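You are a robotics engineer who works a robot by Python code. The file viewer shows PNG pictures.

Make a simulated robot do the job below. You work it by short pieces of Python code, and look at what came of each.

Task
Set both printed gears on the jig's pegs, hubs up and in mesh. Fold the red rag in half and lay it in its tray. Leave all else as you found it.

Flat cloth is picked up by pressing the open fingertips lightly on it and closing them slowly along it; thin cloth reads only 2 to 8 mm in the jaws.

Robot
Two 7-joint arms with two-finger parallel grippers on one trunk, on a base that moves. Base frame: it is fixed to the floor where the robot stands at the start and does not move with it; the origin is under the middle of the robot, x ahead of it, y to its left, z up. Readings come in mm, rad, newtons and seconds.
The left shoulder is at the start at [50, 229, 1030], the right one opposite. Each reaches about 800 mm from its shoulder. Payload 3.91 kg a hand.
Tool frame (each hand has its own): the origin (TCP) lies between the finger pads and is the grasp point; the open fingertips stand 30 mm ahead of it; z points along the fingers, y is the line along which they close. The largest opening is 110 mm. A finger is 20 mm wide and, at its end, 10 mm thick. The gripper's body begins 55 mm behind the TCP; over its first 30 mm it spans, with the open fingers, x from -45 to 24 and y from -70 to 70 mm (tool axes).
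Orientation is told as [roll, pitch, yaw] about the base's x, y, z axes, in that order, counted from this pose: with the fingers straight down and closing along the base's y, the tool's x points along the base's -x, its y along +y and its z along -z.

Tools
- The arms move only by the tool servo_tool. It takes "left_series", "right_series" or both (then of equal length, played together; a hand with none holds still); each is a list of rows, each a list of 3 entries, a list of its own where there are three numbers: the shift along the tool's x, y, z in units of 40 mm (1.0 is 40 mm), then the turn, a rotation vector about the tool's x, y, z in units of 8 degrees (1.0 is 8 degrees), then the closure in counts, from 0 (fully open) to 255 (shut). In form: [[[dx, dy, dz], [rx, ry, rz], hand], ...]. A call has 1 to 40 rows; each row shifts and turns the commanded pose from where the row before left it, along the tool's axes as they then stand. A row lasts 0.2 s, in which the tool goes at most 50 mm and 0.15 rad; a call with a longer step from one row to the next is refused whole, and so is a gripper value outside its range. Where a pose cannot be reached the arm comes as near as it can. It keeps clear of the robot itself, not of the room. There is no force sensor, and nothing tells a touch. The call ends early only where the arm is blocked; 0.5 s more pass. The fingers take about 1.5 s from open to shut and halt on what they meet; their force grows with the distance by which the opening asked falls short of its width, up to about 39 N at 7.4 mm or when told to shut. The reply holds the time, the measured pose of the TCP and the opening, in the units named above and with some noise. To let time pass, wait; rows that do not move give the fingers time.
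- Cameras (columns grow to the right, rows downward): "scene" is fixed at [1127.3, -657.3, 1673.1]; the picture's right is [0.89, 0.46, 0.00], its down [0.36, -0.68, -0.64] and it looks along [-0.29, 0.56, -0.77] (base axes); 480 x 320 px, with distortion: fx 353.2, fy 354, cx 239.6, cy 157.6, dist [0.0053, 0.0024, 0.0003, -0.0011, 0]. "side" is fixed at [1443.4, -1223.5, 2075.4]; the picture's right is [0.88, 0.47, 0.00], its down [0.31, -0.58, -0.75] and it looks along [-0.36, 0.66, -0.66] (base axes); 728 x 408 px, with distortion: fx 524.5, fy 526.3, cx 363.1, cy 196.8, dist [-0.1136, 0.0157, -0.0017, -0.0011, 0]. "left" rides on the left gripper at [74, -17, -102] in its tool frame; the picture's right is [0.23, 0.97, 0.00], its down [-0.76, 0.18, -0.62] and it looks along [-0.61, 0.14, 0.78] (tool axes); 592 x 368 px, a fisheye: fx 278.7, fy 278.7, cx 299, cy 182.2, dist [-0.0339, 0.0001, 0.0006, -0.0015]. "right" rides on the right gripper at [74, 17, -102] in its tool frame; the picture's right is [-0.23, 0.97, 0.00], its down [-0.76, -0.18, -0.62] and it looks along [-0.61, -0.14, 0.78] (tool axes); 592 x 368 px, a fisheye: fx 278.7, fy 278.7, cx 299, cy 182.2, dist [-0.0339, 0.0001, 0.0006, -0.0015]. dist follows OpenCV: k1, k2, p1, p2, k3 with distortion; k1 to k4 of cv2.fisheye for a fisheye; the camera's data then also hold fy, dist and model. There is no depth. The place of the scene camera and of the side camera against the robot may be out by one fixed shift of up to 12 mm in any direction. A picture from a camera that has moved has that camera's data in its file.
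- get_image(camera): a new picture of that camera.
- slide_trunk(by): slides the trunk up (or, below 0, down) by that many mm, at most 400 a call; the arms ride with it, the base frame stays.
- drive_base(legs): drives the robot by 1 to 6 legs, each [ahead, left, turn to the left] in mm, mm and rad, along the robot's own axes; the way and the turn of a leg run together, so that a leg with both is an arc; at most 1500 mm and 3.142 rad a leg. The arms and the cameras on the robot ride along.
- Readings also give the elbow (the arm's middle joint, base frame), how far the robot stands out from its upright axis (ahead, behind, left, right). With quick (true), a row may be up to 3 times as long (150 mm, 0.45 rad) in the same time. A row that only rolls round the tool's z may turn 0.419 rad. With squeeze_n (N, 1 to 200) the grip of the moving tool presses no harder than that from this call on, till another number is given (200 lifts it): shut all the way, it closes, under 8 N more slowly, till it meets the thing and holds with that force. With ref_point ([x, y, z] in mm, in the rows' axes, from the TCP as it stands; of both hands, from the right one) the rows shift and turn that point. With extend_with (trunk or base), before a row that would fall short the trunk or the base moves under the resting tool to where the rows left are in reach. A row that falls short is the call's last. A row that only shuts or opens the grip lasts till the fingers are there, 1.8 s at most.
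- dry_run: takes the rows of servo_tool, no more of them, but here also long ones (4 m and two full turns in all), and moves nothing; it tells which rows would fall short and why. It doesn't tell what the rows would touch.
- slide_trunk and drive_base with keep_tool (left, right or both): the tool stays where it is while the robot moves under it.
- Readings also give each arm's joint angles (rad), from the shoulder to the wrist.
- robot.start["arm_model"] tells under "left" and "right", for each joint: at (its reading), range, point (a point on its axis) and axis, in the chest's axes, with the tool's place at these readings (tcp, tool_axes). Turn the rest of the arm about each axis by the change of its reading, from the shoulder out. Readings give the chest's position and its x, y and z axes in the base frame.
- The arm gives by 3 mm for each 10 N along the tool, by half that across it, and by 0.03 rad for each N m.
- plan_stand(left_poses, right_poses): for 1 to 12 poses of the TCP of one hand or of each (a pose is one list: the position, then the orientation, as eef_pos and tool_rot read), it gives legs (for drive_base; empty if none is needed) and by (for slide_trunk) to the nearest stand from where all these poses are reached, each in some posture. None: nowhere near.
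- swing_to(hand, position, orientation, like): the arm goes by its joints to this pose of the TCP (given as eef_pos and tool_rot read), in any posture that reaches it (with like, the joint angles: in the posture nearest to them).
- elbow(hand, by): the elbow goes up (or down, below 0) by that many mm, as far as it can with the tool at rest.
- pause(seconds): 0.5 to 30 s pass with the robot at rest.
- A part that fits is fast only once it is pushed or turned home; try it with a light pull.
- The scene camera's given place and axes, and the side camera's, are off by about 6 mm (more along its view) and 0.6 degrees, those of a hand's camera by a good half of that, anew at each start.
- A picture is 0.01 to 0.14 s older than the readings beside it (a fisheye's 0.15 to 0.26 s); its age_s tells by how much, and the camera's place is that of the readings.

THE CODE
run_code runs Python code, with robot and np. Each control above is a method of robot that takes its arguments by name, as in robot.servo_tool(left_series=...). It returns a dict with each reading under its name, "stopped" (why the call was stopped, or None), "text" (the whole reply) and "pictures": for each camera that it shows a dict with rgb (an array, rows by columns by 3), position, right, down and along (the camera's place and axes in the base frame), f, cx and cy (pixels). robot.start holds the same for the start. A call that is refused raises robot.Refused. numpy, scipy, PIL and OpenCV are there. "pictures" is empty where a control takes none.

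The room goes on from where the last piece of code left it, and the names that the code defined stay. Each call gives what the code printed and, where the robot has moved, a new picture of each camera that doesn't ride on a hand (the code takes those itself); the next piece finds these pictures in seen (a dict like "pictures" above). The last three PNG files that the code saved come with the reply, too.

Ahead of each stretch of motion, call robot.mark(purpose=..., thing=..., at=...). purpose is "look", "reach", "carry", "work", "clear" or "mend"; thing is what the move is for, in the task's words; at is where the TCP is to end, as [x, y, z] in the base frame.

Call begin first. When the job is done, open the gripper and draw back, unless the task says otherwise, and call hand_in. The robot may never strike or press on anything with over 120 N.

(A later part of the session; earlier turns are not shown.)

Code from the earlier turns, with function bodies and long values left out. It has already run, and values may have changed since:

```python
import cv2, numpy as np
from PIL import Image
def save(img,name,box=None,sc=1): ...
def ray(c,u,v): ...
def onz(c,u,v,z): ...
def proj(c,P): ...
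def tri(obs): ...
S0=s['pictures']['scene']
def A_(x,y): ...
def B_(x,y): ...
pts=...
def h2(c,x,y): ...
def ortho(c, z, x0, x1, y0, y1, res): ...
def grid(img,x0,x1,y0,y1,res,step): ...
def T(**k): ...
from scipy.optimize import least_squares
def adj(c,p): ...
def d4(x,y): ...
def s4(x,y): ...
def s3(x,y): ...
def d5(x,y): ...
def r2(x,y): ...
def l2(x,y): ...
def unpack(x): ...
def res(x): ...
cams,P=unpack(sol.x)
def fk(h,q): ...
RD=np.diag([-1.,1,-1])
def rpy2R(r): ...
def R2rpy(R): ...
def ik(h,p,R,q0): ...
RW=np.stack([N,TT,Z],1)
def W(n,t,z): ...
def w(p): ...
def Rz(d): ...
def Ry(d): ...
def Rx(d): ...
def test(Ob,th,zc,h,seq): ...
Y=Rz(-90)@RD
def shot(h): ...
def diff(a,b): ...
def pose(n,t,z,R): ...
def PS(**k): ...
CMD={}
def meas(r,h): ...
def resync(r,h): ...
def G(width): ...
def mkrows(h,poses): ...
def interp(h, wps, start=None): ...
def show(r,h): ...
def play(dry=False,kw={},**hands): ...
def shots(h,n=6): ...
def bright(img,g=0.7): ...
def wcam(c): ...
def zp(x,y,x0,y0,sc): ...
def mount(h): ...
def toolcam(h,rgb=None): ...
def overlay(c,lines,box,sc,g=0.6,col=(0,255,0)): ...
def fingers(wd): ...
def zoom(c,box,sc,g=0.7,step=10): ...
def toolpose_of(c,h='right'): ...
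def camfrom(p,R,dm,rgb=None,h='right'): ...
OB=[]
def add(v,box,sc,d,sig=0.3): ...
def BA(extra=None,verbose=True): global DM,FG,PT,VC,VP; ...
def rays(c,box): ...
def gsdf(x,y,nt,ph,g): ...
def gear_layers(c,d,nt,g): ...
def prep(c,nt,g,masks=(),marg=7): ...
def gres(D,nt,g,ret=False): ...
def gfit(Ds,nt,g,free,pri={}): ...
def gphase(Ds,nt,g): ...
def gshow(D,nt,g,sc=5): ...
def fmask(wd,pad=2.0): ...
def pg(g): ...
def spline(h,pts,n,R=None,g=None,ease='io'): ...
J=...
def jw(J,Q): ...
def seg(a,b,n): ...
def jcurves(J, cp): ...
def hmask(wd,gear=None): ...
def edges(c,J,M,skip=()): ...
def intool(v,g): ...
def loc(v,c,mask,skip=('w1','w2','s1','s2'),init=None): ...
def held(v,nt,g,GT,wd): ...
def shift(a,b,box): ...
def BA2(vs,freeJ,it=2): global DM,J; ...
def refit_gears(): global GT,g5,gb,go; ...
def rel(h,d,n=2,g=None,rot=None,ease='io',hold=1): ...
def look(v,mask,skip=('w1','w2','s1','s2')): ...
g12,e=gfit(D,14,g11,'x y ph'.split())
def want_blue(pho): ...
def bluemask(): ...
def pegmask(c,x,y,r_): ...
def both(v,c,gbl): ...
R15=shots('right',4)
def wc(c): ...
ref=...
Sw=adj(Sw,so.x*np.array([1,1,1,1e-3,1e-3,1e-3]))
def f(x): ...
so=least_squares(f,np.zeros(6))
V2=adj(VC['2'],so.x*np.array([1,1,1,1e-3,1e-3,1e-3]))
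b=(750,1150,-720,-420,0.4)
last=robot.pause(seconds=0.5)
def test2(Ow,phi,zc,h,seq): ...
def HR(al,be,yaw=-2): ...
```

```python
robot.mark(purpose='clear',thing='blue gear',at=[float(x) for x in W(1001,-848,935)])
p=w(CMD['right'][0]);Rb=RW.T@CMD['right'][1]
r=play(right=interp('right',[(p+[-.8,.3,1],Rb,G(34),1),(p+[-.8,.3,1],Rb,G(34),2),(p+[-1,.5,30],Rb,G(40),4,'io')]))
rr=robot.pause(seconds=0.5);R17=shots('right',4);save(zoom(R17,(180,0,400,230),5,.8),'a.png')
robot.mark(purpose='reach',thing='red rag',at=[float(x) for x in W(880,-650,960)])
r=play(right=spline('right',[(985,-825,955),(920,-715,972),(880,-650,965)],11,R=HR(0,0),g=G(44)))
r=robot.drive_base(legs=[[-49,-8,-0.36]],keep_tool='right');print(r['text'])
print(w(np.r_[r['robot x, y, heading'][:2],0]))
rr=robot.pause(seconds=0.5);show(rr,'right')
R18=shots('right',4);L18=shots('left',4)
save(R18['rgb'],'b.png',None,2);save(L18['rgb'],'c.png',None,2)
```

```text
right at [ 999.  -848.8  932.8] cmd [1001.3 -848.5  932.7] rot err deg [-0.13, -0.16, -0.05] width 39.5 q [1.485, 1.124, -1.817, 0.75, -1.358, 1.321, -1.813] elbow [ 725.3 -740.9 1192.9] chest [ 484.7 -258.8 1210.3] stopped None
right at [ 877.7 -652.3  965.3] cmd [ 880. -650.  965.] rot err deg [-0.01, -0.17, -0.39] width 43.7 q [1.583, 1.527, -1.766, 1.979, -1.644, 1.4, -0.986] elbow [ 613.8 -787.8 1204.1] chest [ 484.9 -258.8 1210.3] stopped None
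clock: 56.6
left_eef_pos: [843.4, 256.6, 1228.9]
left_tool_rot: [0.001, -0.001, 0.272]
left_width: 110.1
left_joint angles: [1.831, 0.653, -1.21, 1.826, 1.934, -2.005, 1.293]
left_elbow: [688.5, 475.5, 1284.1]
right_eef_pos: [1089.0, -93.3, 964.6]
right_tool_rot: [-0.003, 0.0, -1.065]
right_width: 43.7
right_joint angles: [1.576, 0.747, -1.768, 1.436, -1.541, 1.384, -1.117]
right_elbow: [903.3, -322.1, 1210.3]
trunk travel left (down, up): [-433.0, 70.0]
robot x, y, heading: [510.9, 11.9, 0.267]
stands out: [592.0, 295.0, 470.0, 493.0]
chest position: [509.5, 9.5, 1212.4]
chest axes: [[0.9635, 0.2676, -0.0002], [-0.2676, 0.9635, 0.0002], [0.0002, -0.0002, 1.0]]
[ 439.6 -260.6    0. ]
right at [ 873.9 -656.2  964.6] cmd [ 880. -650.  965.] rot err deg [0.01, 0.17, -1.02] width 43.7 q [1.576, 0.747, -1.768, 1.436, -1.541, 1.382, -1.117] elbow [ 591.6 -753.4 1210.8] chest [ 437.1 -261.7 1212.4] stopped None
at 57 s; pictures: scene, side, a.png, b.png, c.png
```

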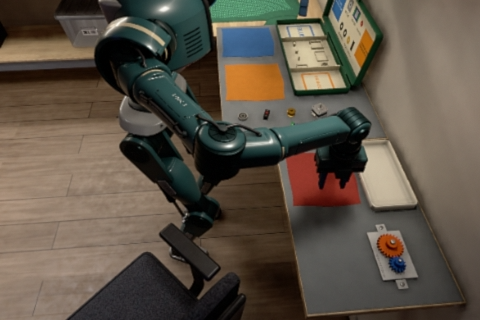

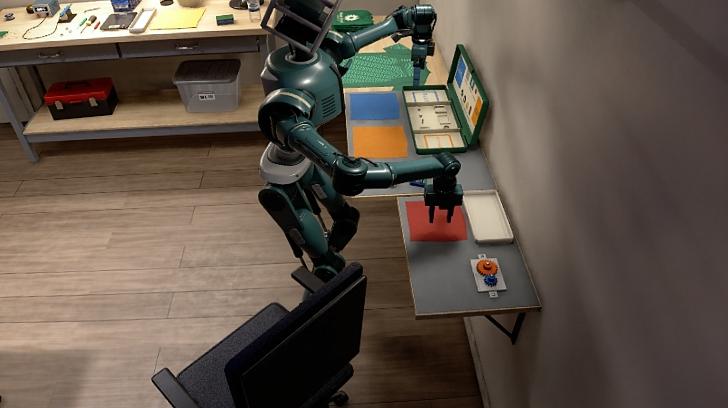

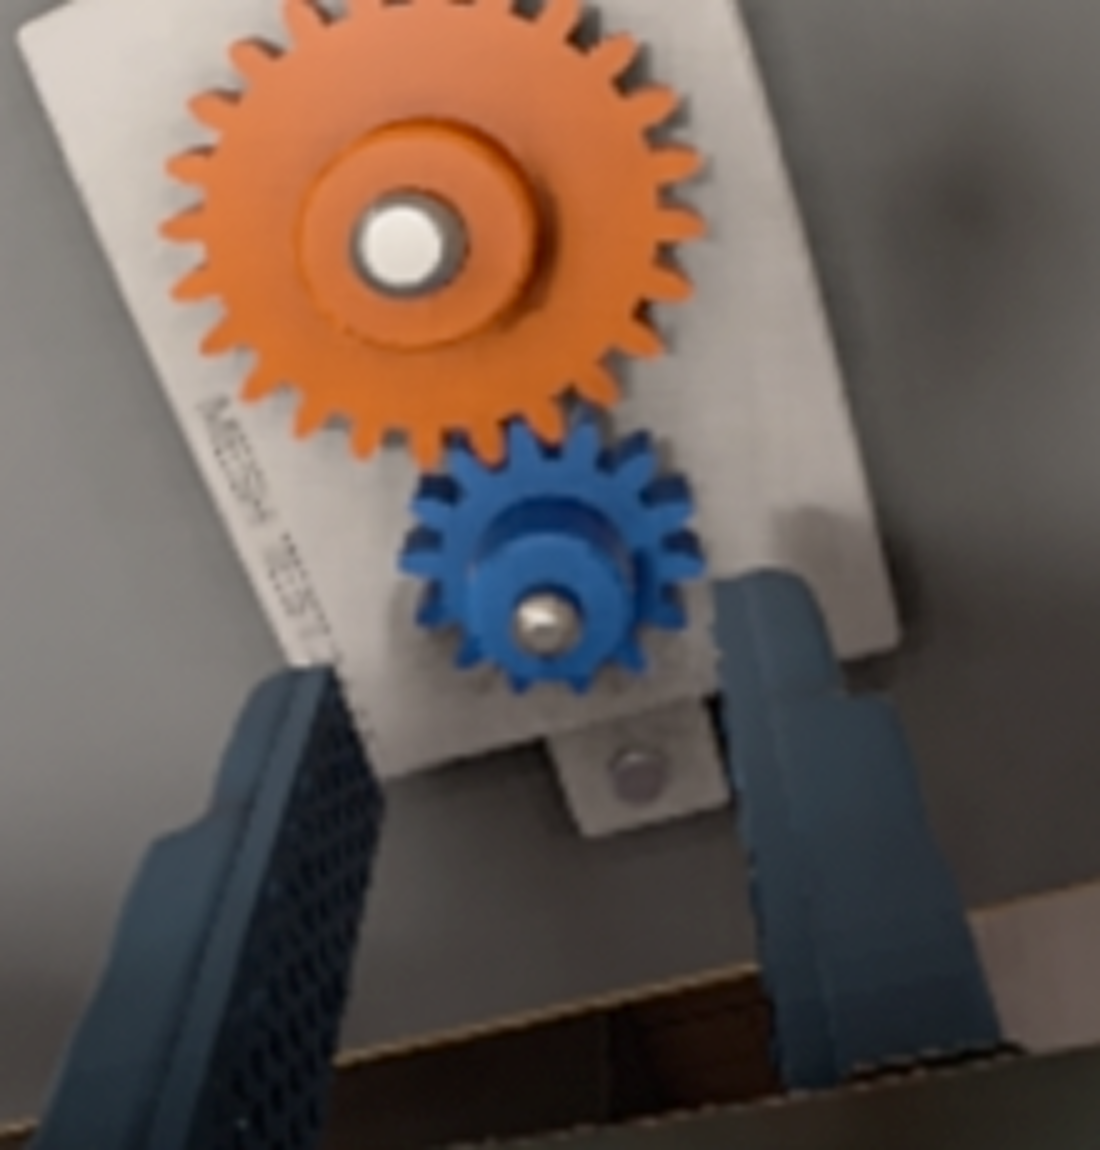

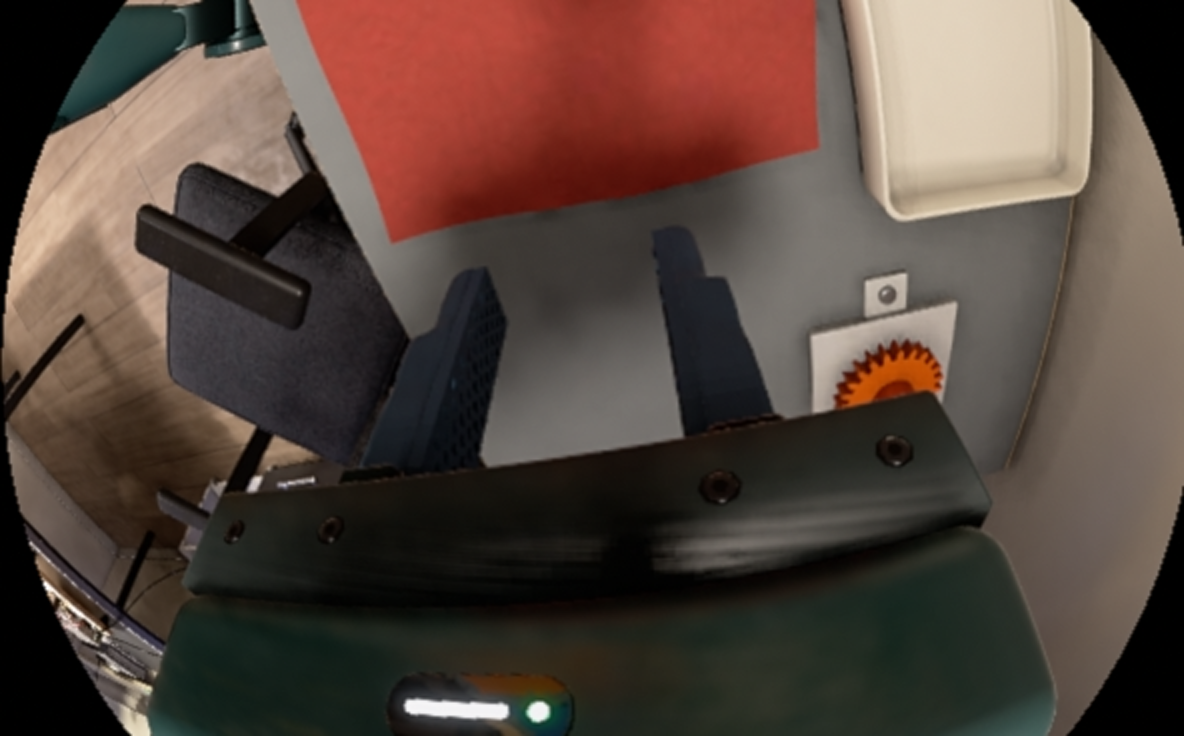

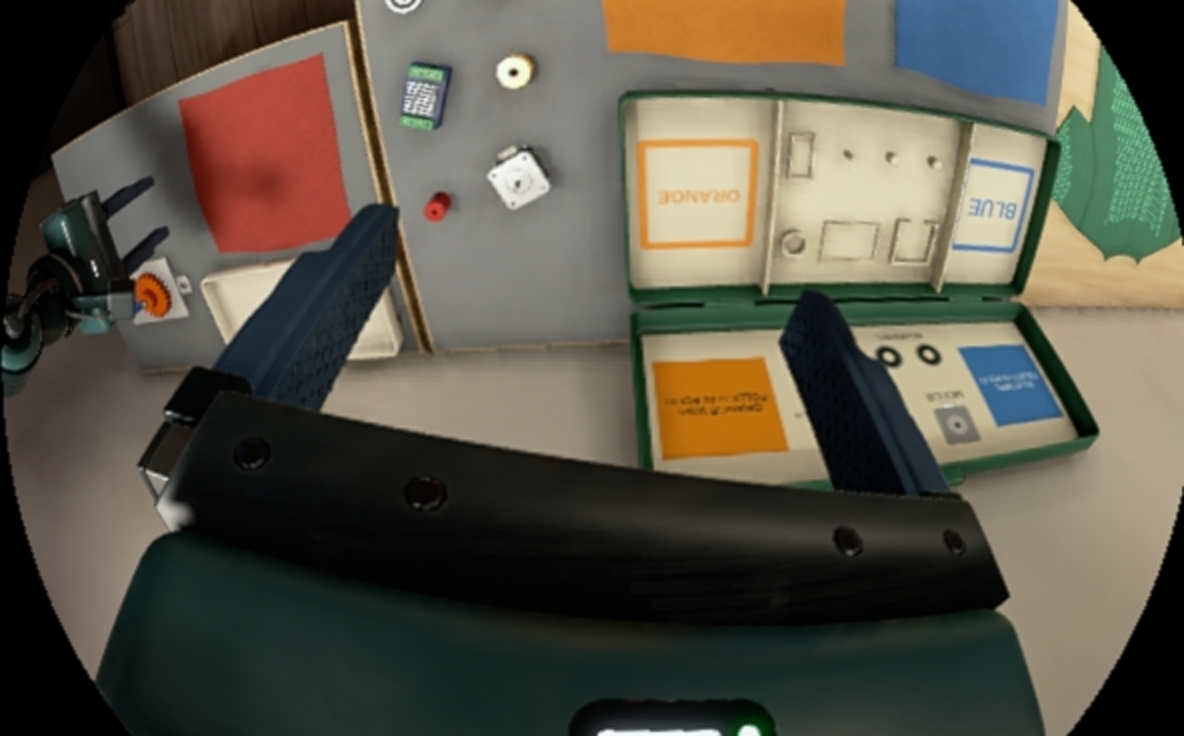

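```python
for h in('left','right'):resync(rr,h)
print(CMD['right'][2],CMD['left'][2])
C18=camfrom(*toolpose_of(wcam(R18)),DM,R18['rgb']);print(toolpose_of(wcam(R18))[0])
for k,xy,z,old in(('A',(811,334),857.3,ref['jig1']),('B',(957,302),857.3,ref['jig2']),('sL',(887,294),855.4,PT['sL']),('nr',(392,242),851,(785.5,-659.5)),('fr',(819,148),851,(971,-667))):
    p=onz(*h2(C18,*xy),z);print(k,p,p[:2]-np.array(old)[:2])
save(np.hstack([zoom(L18,(145,90,215,215),8,.5),zoom(L18,(380,130,450,255),8,.5)]),'a.png')
save(zoom(L18,(0,0,220,200),5,.7),'b.png')
```

```text
153.0 0
[ 874.4 -656.1  964.3]
A [ 958.4 -755.8  857.3] [0.2 0.4]
B [1043.1 -756.9  857.3] [ 0.  -0.7]
sL [1000.4 -743.6  855.4] [-0.4  0.4]
nr [ 784.9 -658.5  851. ] [-0.6  1. ]
fr [ 971.9 -666.2  851. ] [0.9 0.8]
at 57 s; pictures: a.png, b.png
```

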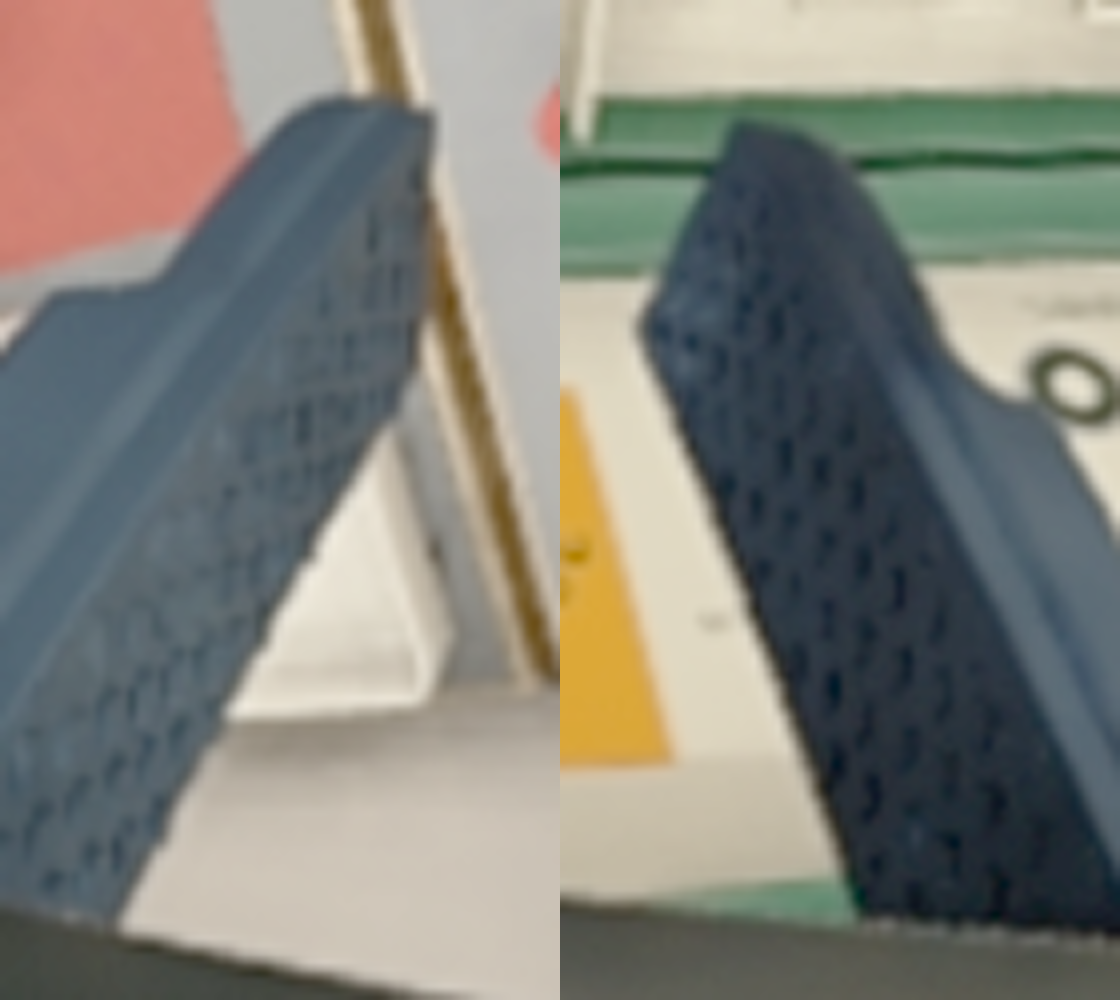

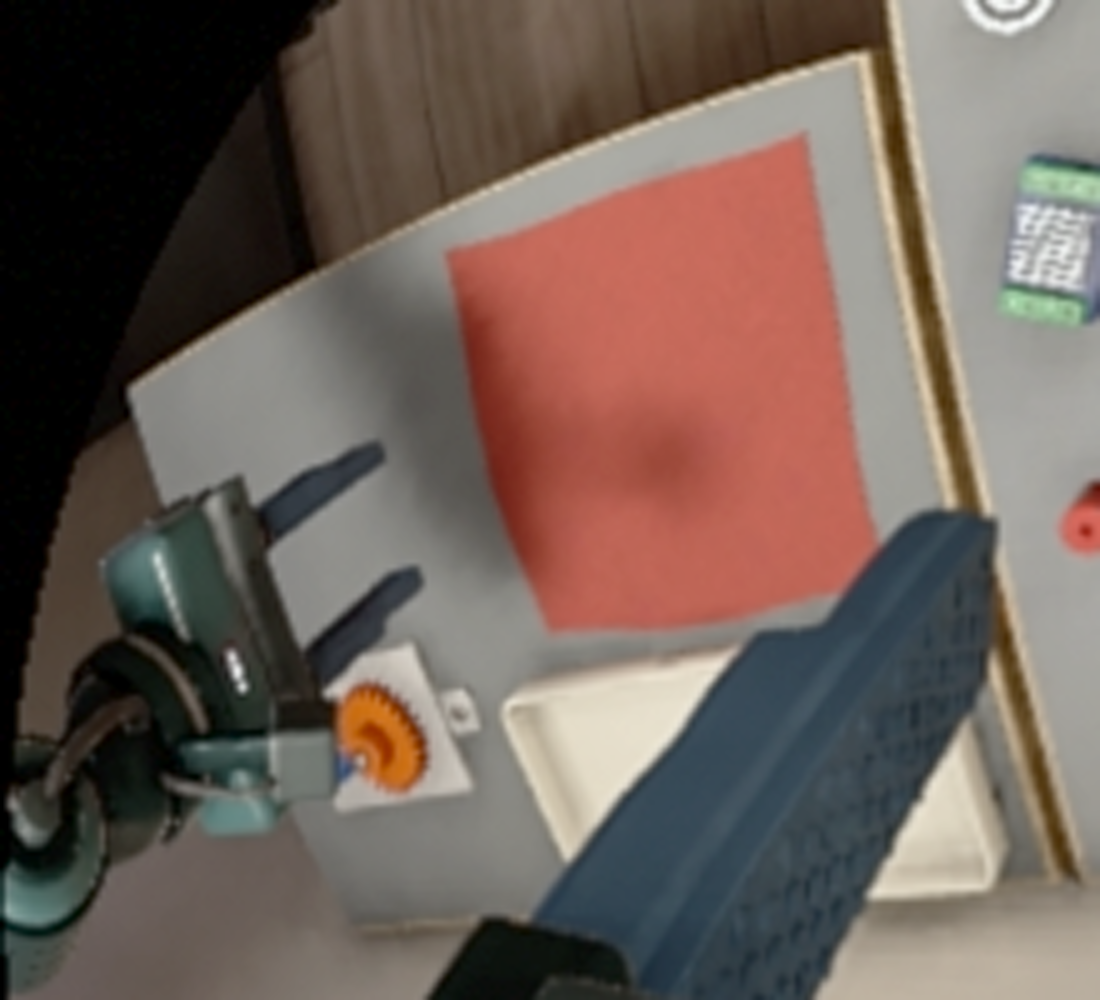

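```python
FOL=[(110.1,10,-1,zp(436,112,145,90,8)),(110.1,-10,-1,zp(419,365,145,90,8)),(110.1,10,1,zp(735-560,119,380,130,8)),(110.1,-10,1,zp(638-560,324,380,130,8))]
pl,Rl=toolpose_of(wcam(L18),'left')
kn=[((791,-472,851),(807,130)),((785,-659,851),(446,252)),((971.5,-666.5,851),(551,631)),(ref['jig1'],(413,643)),(ref['jig2'],(473,790)),(PT['sL'],(459,712))]
def f(x):
    tc=camfrom(np.zeros(3),np.eye(3),x,h='left');c=camfrom(pl,Rl,x,h='left')
    return np.r_[np.ravel([(proj(tc,[x_*(1+FG[0]/10),sg*(wd/2+FG[1]),30])[0]-q)/.4 for wd,x_,sg,q in FOL]),np.ravel([(proj(c,p)[0]-zp(*q,0,0,5))/.8 for p,q in kn]),x[:3]/4,x[3:]/7]
so=least_squares(f,np.zeros(6));DML=so.x;print(DML,so.cost)
AL=12
def tcp(tip,R):return np.array(tip,float)-30*R[:,2]
def wpL(tip,be,g,n,e='lin'):R=HR(AL,be);return (tcp(tip,R),R,g,n,e)
def wpR(tip,be,g,n,e='lin'):R=HR(0,be);return (tcp(tip,R),R,g,n,e)
pL=interp('left',[wpL((885,-497,885),0,G(44),12),wpL((885,-497,850),0,None,1),wpL((885,-497,965),0,None,3),wpL((1088,-502,960),45,None,7),wpL((1088,-502,915),45,None,2),wpL((1035,-502,875),45,None,2)])
pR=interp('right',[wpR((880,-650,885),0,G(44),12),wpR((880,-650,850),0,None,1),wpR((880,-650,965),0,None,3),wpR((1088,-655,960),45,None,7),wpR((1088,-655,915),45,None,2),wpR((1035,-655,875),45,None,2)])
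x=play(dry=True,left=pL,right=pR)
```

```text
[-3.4 -0.5  5.3 -4.3 -7.9  6.9] 7.255466593748573
every row is in reach
at 57 s; pictures: scene, side
```

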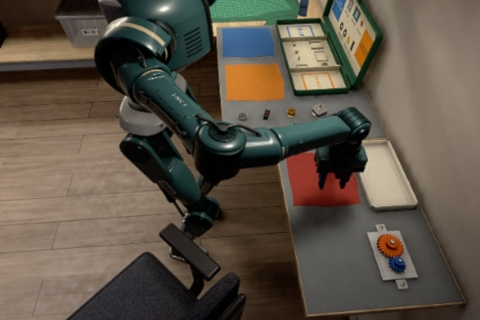

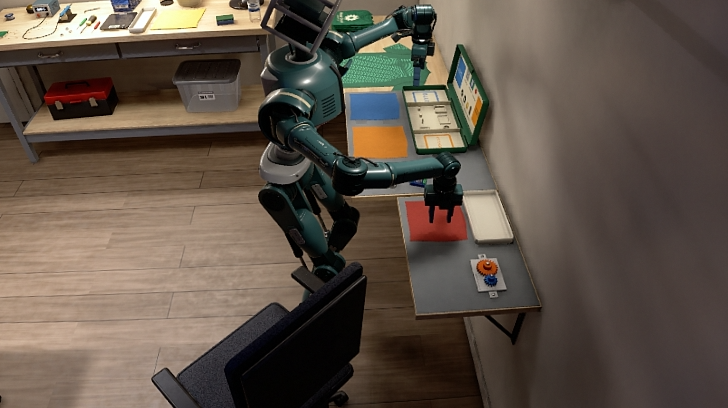

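```python
robot.mark(purpose='reach',thing='red rag',at=[float(x) for x in W(880,-650,880)])
RL=HR(AL,0);RR=HR(0,0)
pL=spline('left',[(868,-380,1080),(883,-480,945),tcp((884.5,-498,866),RL)],18,R=RL,g=G(44))
pR=interp('right',[wpR((880,-649,864),0,G(44),18,'io')])
r=play(left=pL,right=pR)
rr=robot.pause(seconds=0.5);show(rr,'left');show(rr,'right')
def hands(nm=''):
    a=shots('right',3);b=shots('left',3)
    return camfrom(*toolpose_of(wcam(a)),DM,a['rgb']),camfrom(*toolpose_of(wcam(b),'left'),DML,b['rgb'],'left')
CR,CL=hands()
save(bright(CR['rgb'],.85),'a.png',None,2);save(bright(CL['rgb'],.85),'b.png',None,2)
b=(750,1150,-720,-420,0.5)
save(np.hstack([grid(ortho(CL,851,*b),*b,20),grid(ortho(CR,851,*b),*b,20)]),'c.png')
```

```text
left at [ 884.8 -493.5  896.1] cmd [ 884.7 -491.8  895.3] rot err deg [0.08, -0.0, -0.05] width 44.2 q [1.349, -0.01, -1.682, 1.127, 1.449, -1.175, -0.162] elbow [ 829.2 -167.1 1141.9] chest [ 436.  -261.7 1211.5] stopped None
right at [ 879.  -648.7  894.3] cmd [ 880. -649.  894.] rot err deg [-0.11, 0.18, -0.1] width 43.7 q [1.452, 0.681, -1.796, 1.347, -1.599, 1.262, -1.14] elbow [ 606.1 -742.2 1177.3] chest [ 436.  -261.7 1211.5] stopped None
left at [ 885.  -493.3  896.3] cmd [ 884.7 -491.8  895.3] rot err deg [0.2, 0.05, 0.06] width 44.2 q [1.349, -0.01, -1.681, 1.129, 1.449, -1.175, -0.161] elbow [ 827.8 -166.9 1140.7] chest [ 436.  -261.6 1211.5] stopped None
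right at [ 879.  -648.7  894.4] cmd [ 880. -649.  894.] rot err deg [-0.11, 0.18, -0.1] width 43.7 q [1.452, 0.681, -1.794, 1.349, -1.599, 1.262, -1.14] elbow [ 606.1 -742.2 1177.3] chest [ 436.  -261.6 1211.5] stopped None
at 62 s; pictures: scene, side, a.png, b.png, c.png
```

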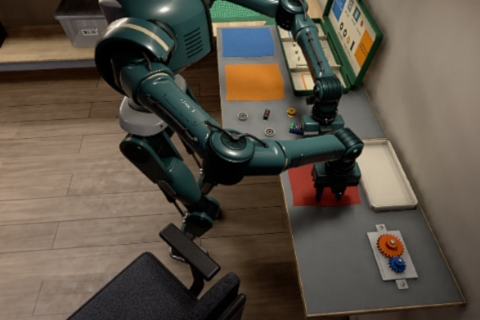

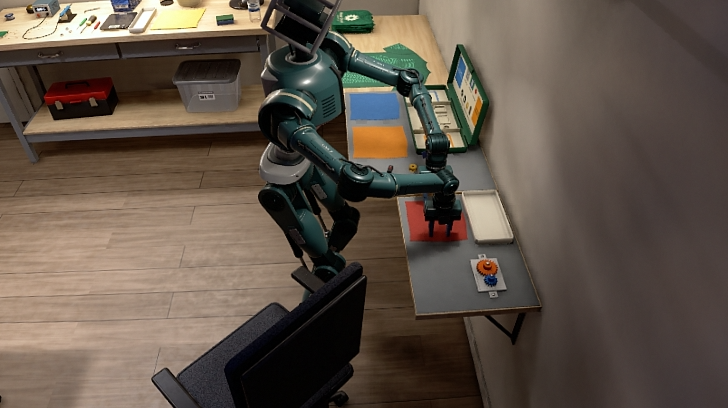

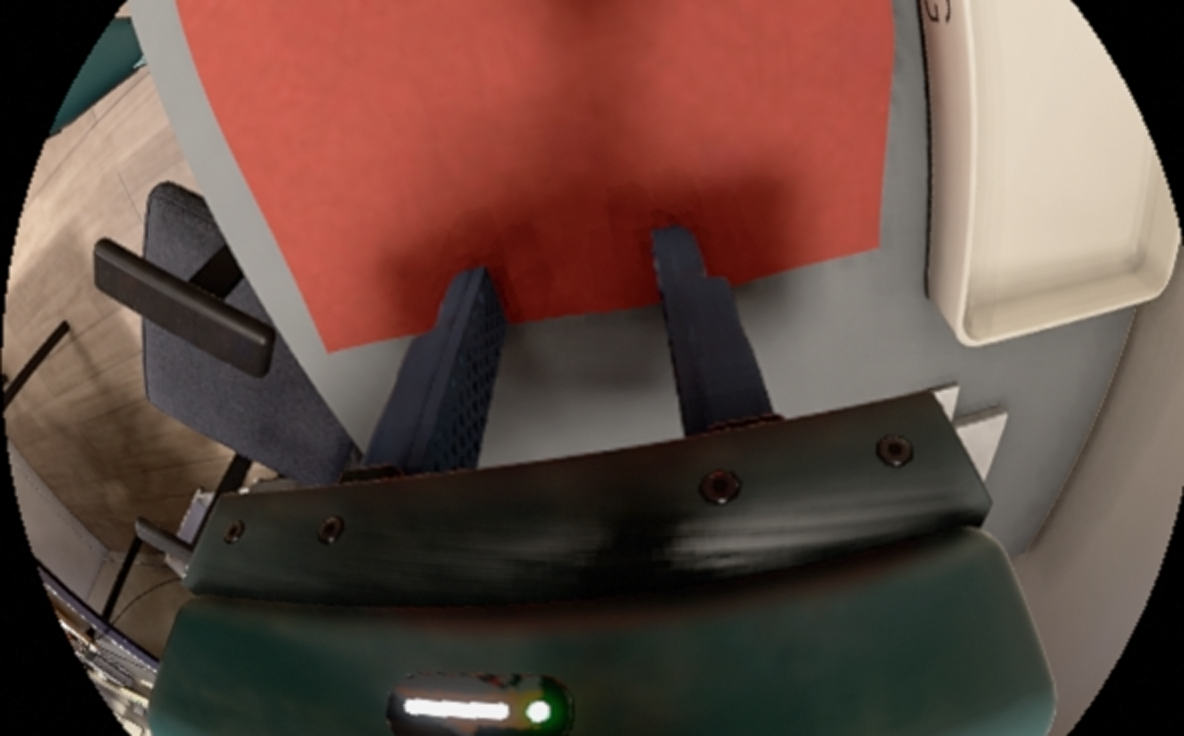

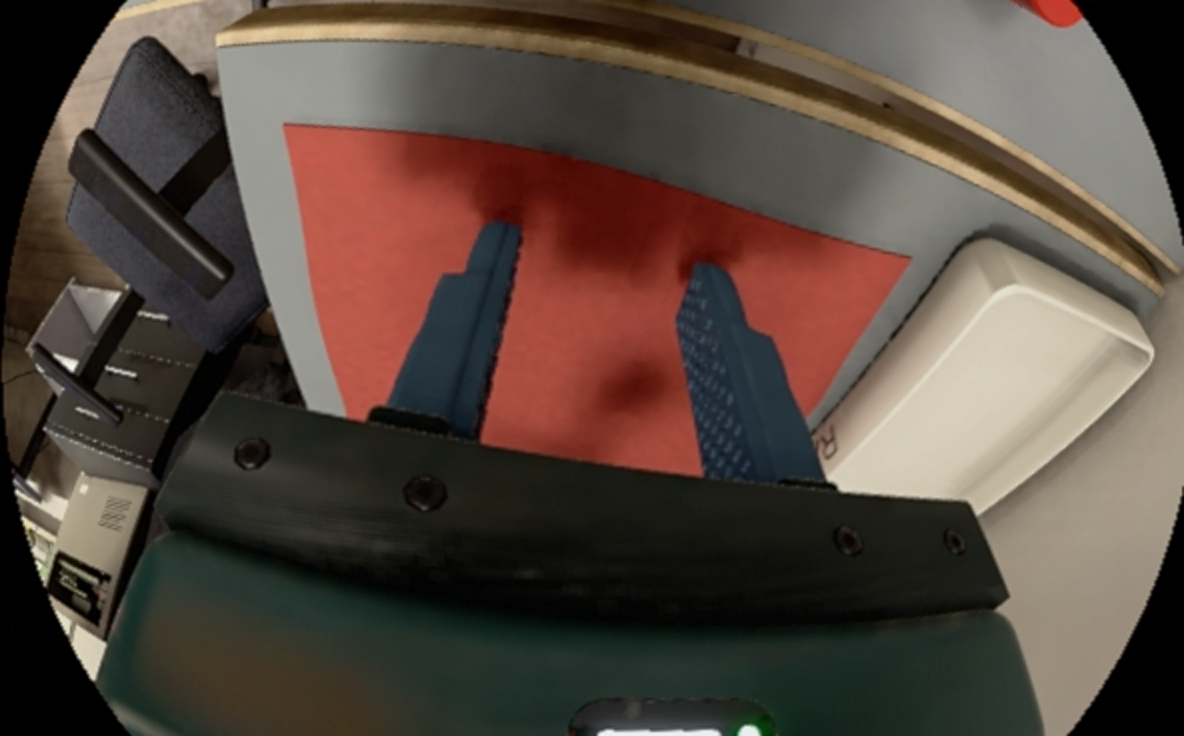

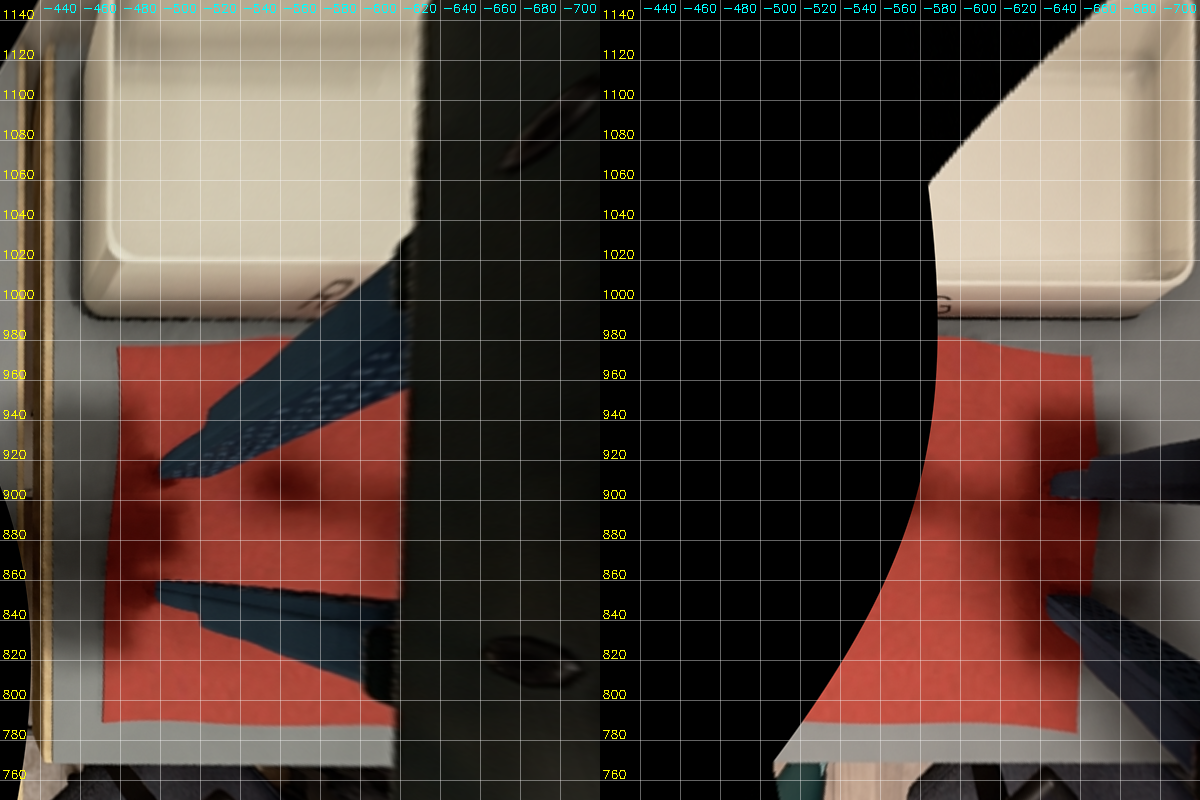

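```python
r=play(left=rel('left',[-.7,0,-15.2],5,hold=1),right=rel('right',[1,0,-14.7],5,hold=1))
rr=robot.pause(seconds=0.5);show(rr,'left');show(rr,'right')
CR,CL=hands();print(toolpose_of(wcam(shots('right',1)))[0],toolpose_of(wcam(shots('left',1)),'left')[0])
save(zoom(CR,(140,40,470,240),3),'a.png');save(zoom(CL,(130,40,460,240),3),'b.png')
```

```text
left at [ 883.4 -492.   884.9] cmd [ 884.  -491.8  880.1] rot err deg [-0.09, -0.05, 0.14] width 44.2 q [1.326, -0.017, -1.688, 1.11, 1.433, -1.157, -0.166] elbow [ 831.9 -165.  1134.6] chest [ 434.8 -261.5 1211.9] stopped None
right at [ 880.8 -649.4  883.1] cmd [ 881.  -649.   879.3] rot err deg [-0.11, 0.18, -0.1] width 43.6 q [1.428, 0.665, -1.798, 1.318, -1.604, 1.241, -1.152] elbow [ 611.3 -736.9 1171.1] chest [ 434.8 -261.5 1211.9] stopped None
left at [ 883.4 -492.   884.9] cmd [ 884.  -491.8  880.1] rot err deg [-0.03, -0.05, 0.14] width 44.2 q [1.328, -0.017, -1.688, 1.112, 1.433, -1.157, -0.166] elbow [ 831.9 -165.  1134.6] chest [ 434.9 -261.5 1211.6] stopped None
right at [ 880.8 -649.4  883.2] cmd [ 881.  -649.   879.3] rot err deg [-0.11, 0.18, -0.1] width 43.6 q [1.428, 0.665, -1.798, 1.318, -1.604, 1.243, -1.152] elbow [ 611.3 -736.9 1171.1] chest [ 434.9 -261.5 1211.6] stopped None
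[ 880.9 -648.2  882.9] [ 883.4 -492.4  884. ]
at 63 s; pictures: scene, side, a.png, b.png
```

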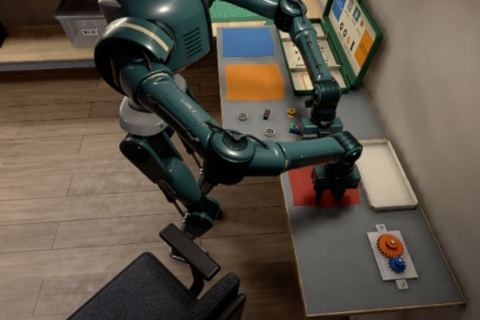

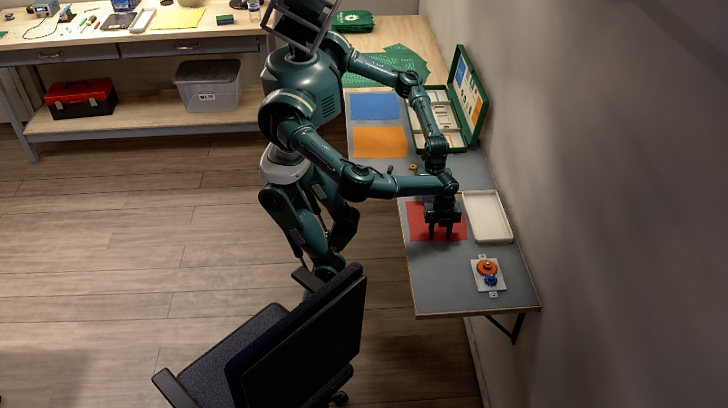

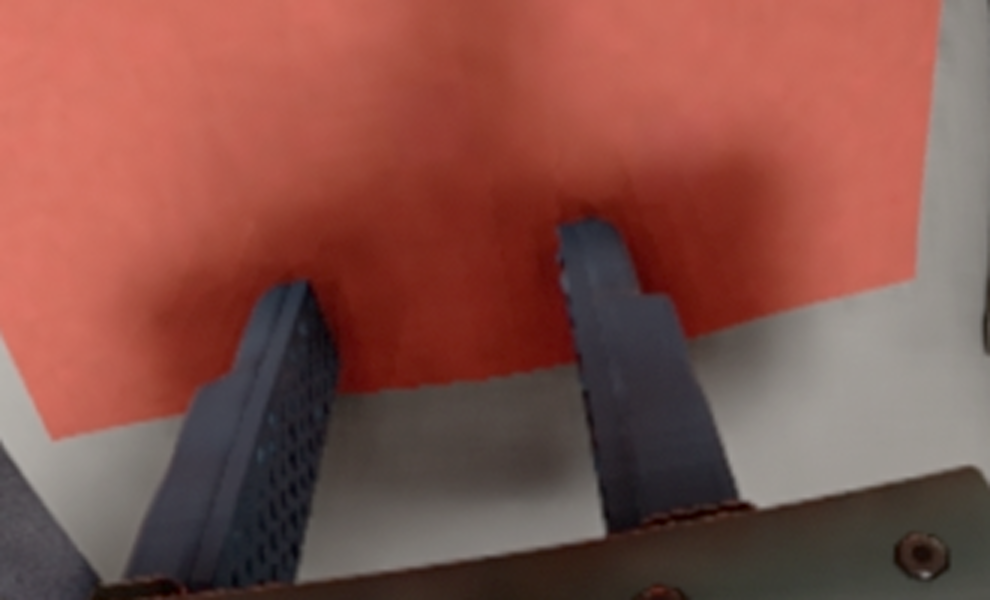

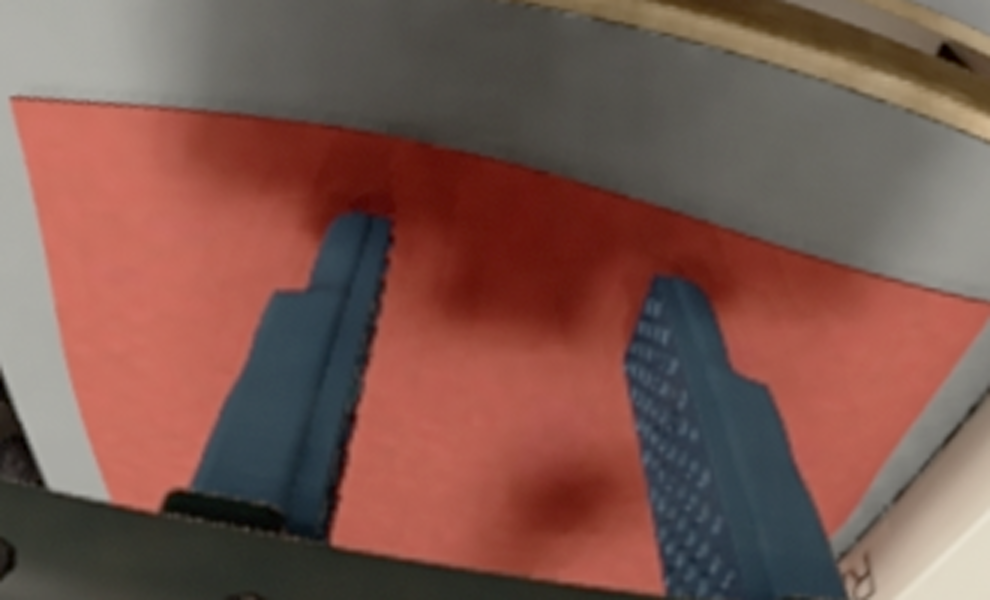

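```python
robot.mark(purpose='work',thing='red rag',at=[float(x) for x in W(881,-649,880.3)])
def closing(h):
    p=w(CMD[h][0])+[0,0,1.];R=RW.T@CMD[h][1]
    return interp(h,[(p,R,G(40),1),(p,R,255,11),(p,R,255,2)])
r=play(left=closing('left'),right=closing('right'))
rr=robot.pause(seconds=0.5);show(rr,'left');show(rr,'right')
CR,CL=hands()
save(bright(CR['rgb'],.75),'a.png',None,2);save(bright(CL['rgb'],.75),'b.png',None,2)
```

```text
left at [ 882.9 -493.1  883.9] cmd [ 884.  -491.8  881.1] rot err deg [-0.15, -0.05, -0.21] width 2.4 q [1.326, -0.014, -1.686, 1.119, 1.429, -1.155, -0.168] elbow [ 825.8 -164.7 1133. ] chest [ 434.3 -259.9 1211.9] stopped None
right at [ 880.9 -649.8  883.4] cmd [ 881.  -649.   880.3] rot err deg [-0.07, -0.28, -0.22] width 1.9 q [1.428, 0.672, -1.796, 1.326, -1.609, 1.237, -1.145] elbow [ 612.3 -740.6 1171.7] chest [ 434.3 -259.9 1211.9] stopped None
left at [ 882.9 -493.1  883.9] cmd [ 884.  -491.8  881.1] rot err deg [-0.15, -0.16, -0.18] width 2.4 q [1.326, -0.014, -1.686, 1.119, 1.429, -1.155, -0.168] elbow [ 825.8 -164.7 1133. ] chest [ 434.3 -259.9 1211.9] stopped None
right at [ 880.9 -649.8  883.4] cmd [ 881.  -649.   880.3] rot err deg [0.05, -0.29, -0.22] width 1.9 q [1.428, 0.672, -1.796, 1.326, -1.609, 1.237, -1.145] elbow [ 612.3 -740.6 1171.7] chest [ 434.3 -259.9 1211.9] stopped None
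at 69 s; pictures: scene, side, a.png, b.png
```

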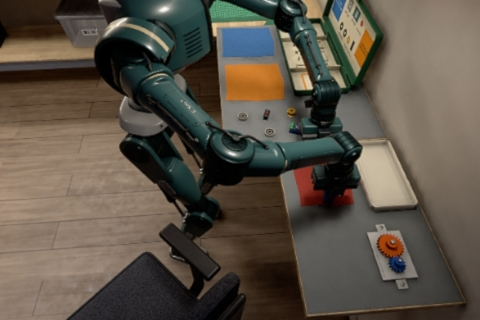

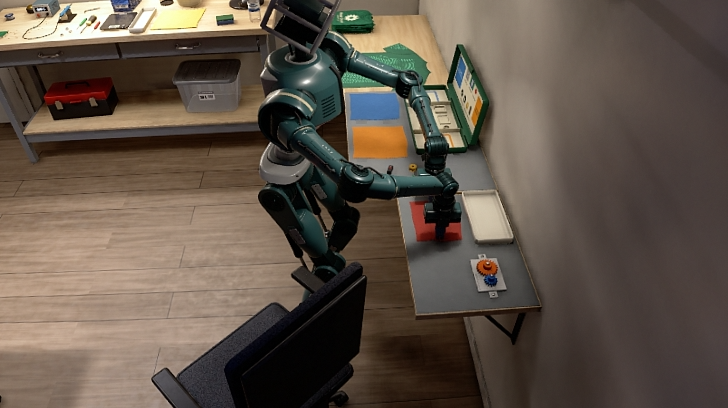

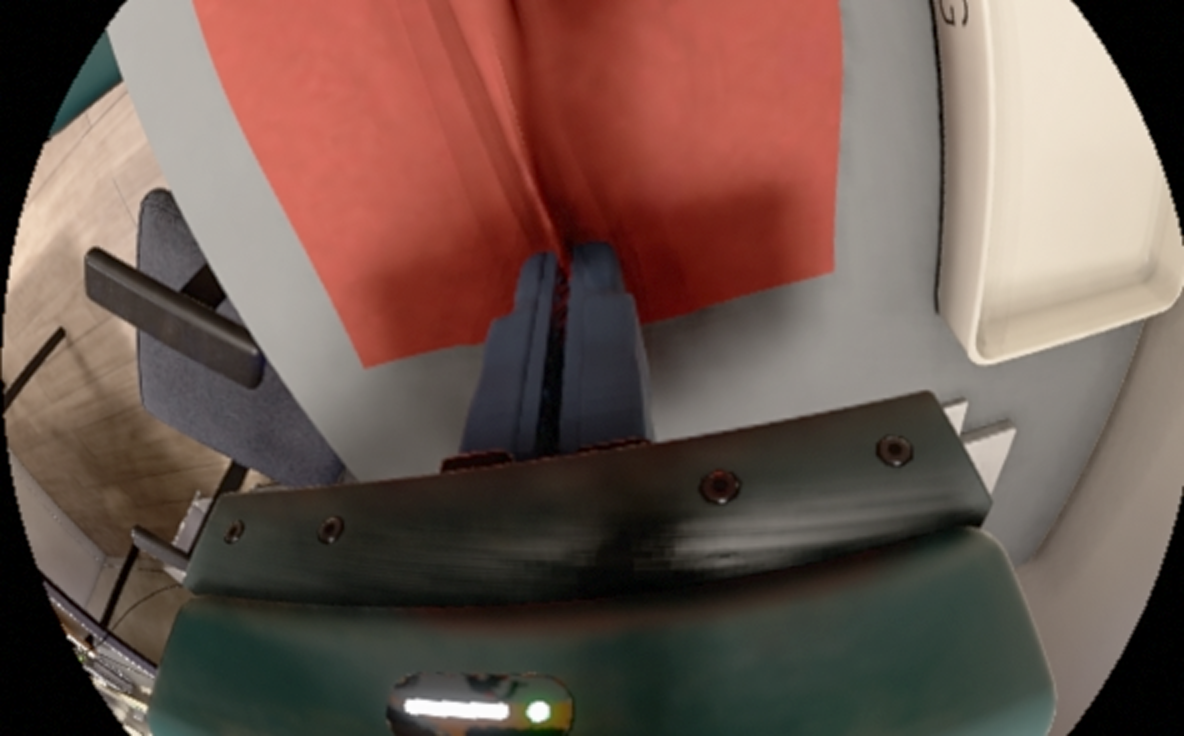

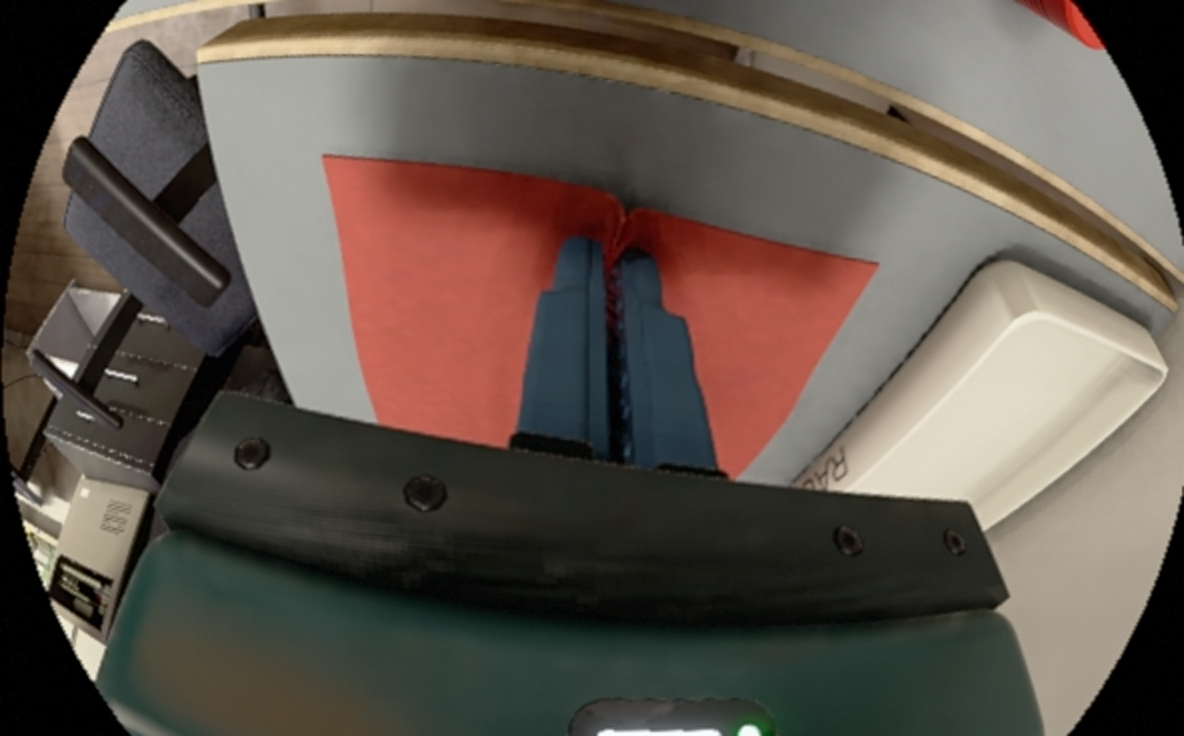

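```python
for nm,c,xy in(('nl',CL,(323,155)),('fl',CL,(879,264)),('nr',CR,(365,368)),('fr',CR,(834,271))):print(nm,onz(*h2(c,*xy),851.5))
def tip(h):
    p,R=CMD[h][:2];return w(p+30*R[:,2])
print(tip('left'),tip('right'))
robot.mark(purpose='work',thing='red rag',at=[float(x) for x in W(885,-649,990)])
r=play(left=interp('left',[wpL((888,-498,960),0,None,11,'io')]),right=interp('right',[wpR((885,-649.5,958),0,None,11,'io')]))
rr=robot.pause(seconds=0.5)
CR,CL=hands()
save(bright(CR['rgb'],.75),'a.png',None,2);save(bright(CL['rgb'],.75),'b.png',None,2)
def fixed(name='c.png'):
    a=shots('scene',3);b=shots('side',3)
    Image.fromarray(np.hstack([zoom(a,(270,110,430,230),5,.8),zoom(b,(395,170,525,270),6,.8)])).save(name);return a,b
_=fixed()
```

```text
nl [ 806.  -474.4  851.5]
fl [ 956.1 -478.5  851.5]
nr [ 805.5 -660.5  851.5]
fr [ 953.6 -664.1  851.5]
[ 883.8 -498.   851.8] [ 881.  -649.   850.3]
left at [ 889.6 -492.   988.2] cmd [ 888.2 -491.8  989.3] rot err deg [0.14, -0.06, -0.03] width 2.4 q [1.492, 0.021, -1.585, 1.208, 1.529, -1.319, -0.136] elbow [ 845.9 -159.1 1190.8] chest [ 436.9 -261.5 1213.8] stopped None
right at [ 883.5 -649.2  989.5] cmd [ 885.  -649.5  988. ] rot err deg [0.05, -0.17, -0.33] width 1.9 q [1.613, 0.721, -1.749, 1.415, -1.518, 1.424, -1.131] elbow [ 601.  -747.3 1217.7] chest [ 436.9 -261.5 1213.8] stopped None
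at 72 s; pictures: scene, side, a.png, b.png, c.png
```

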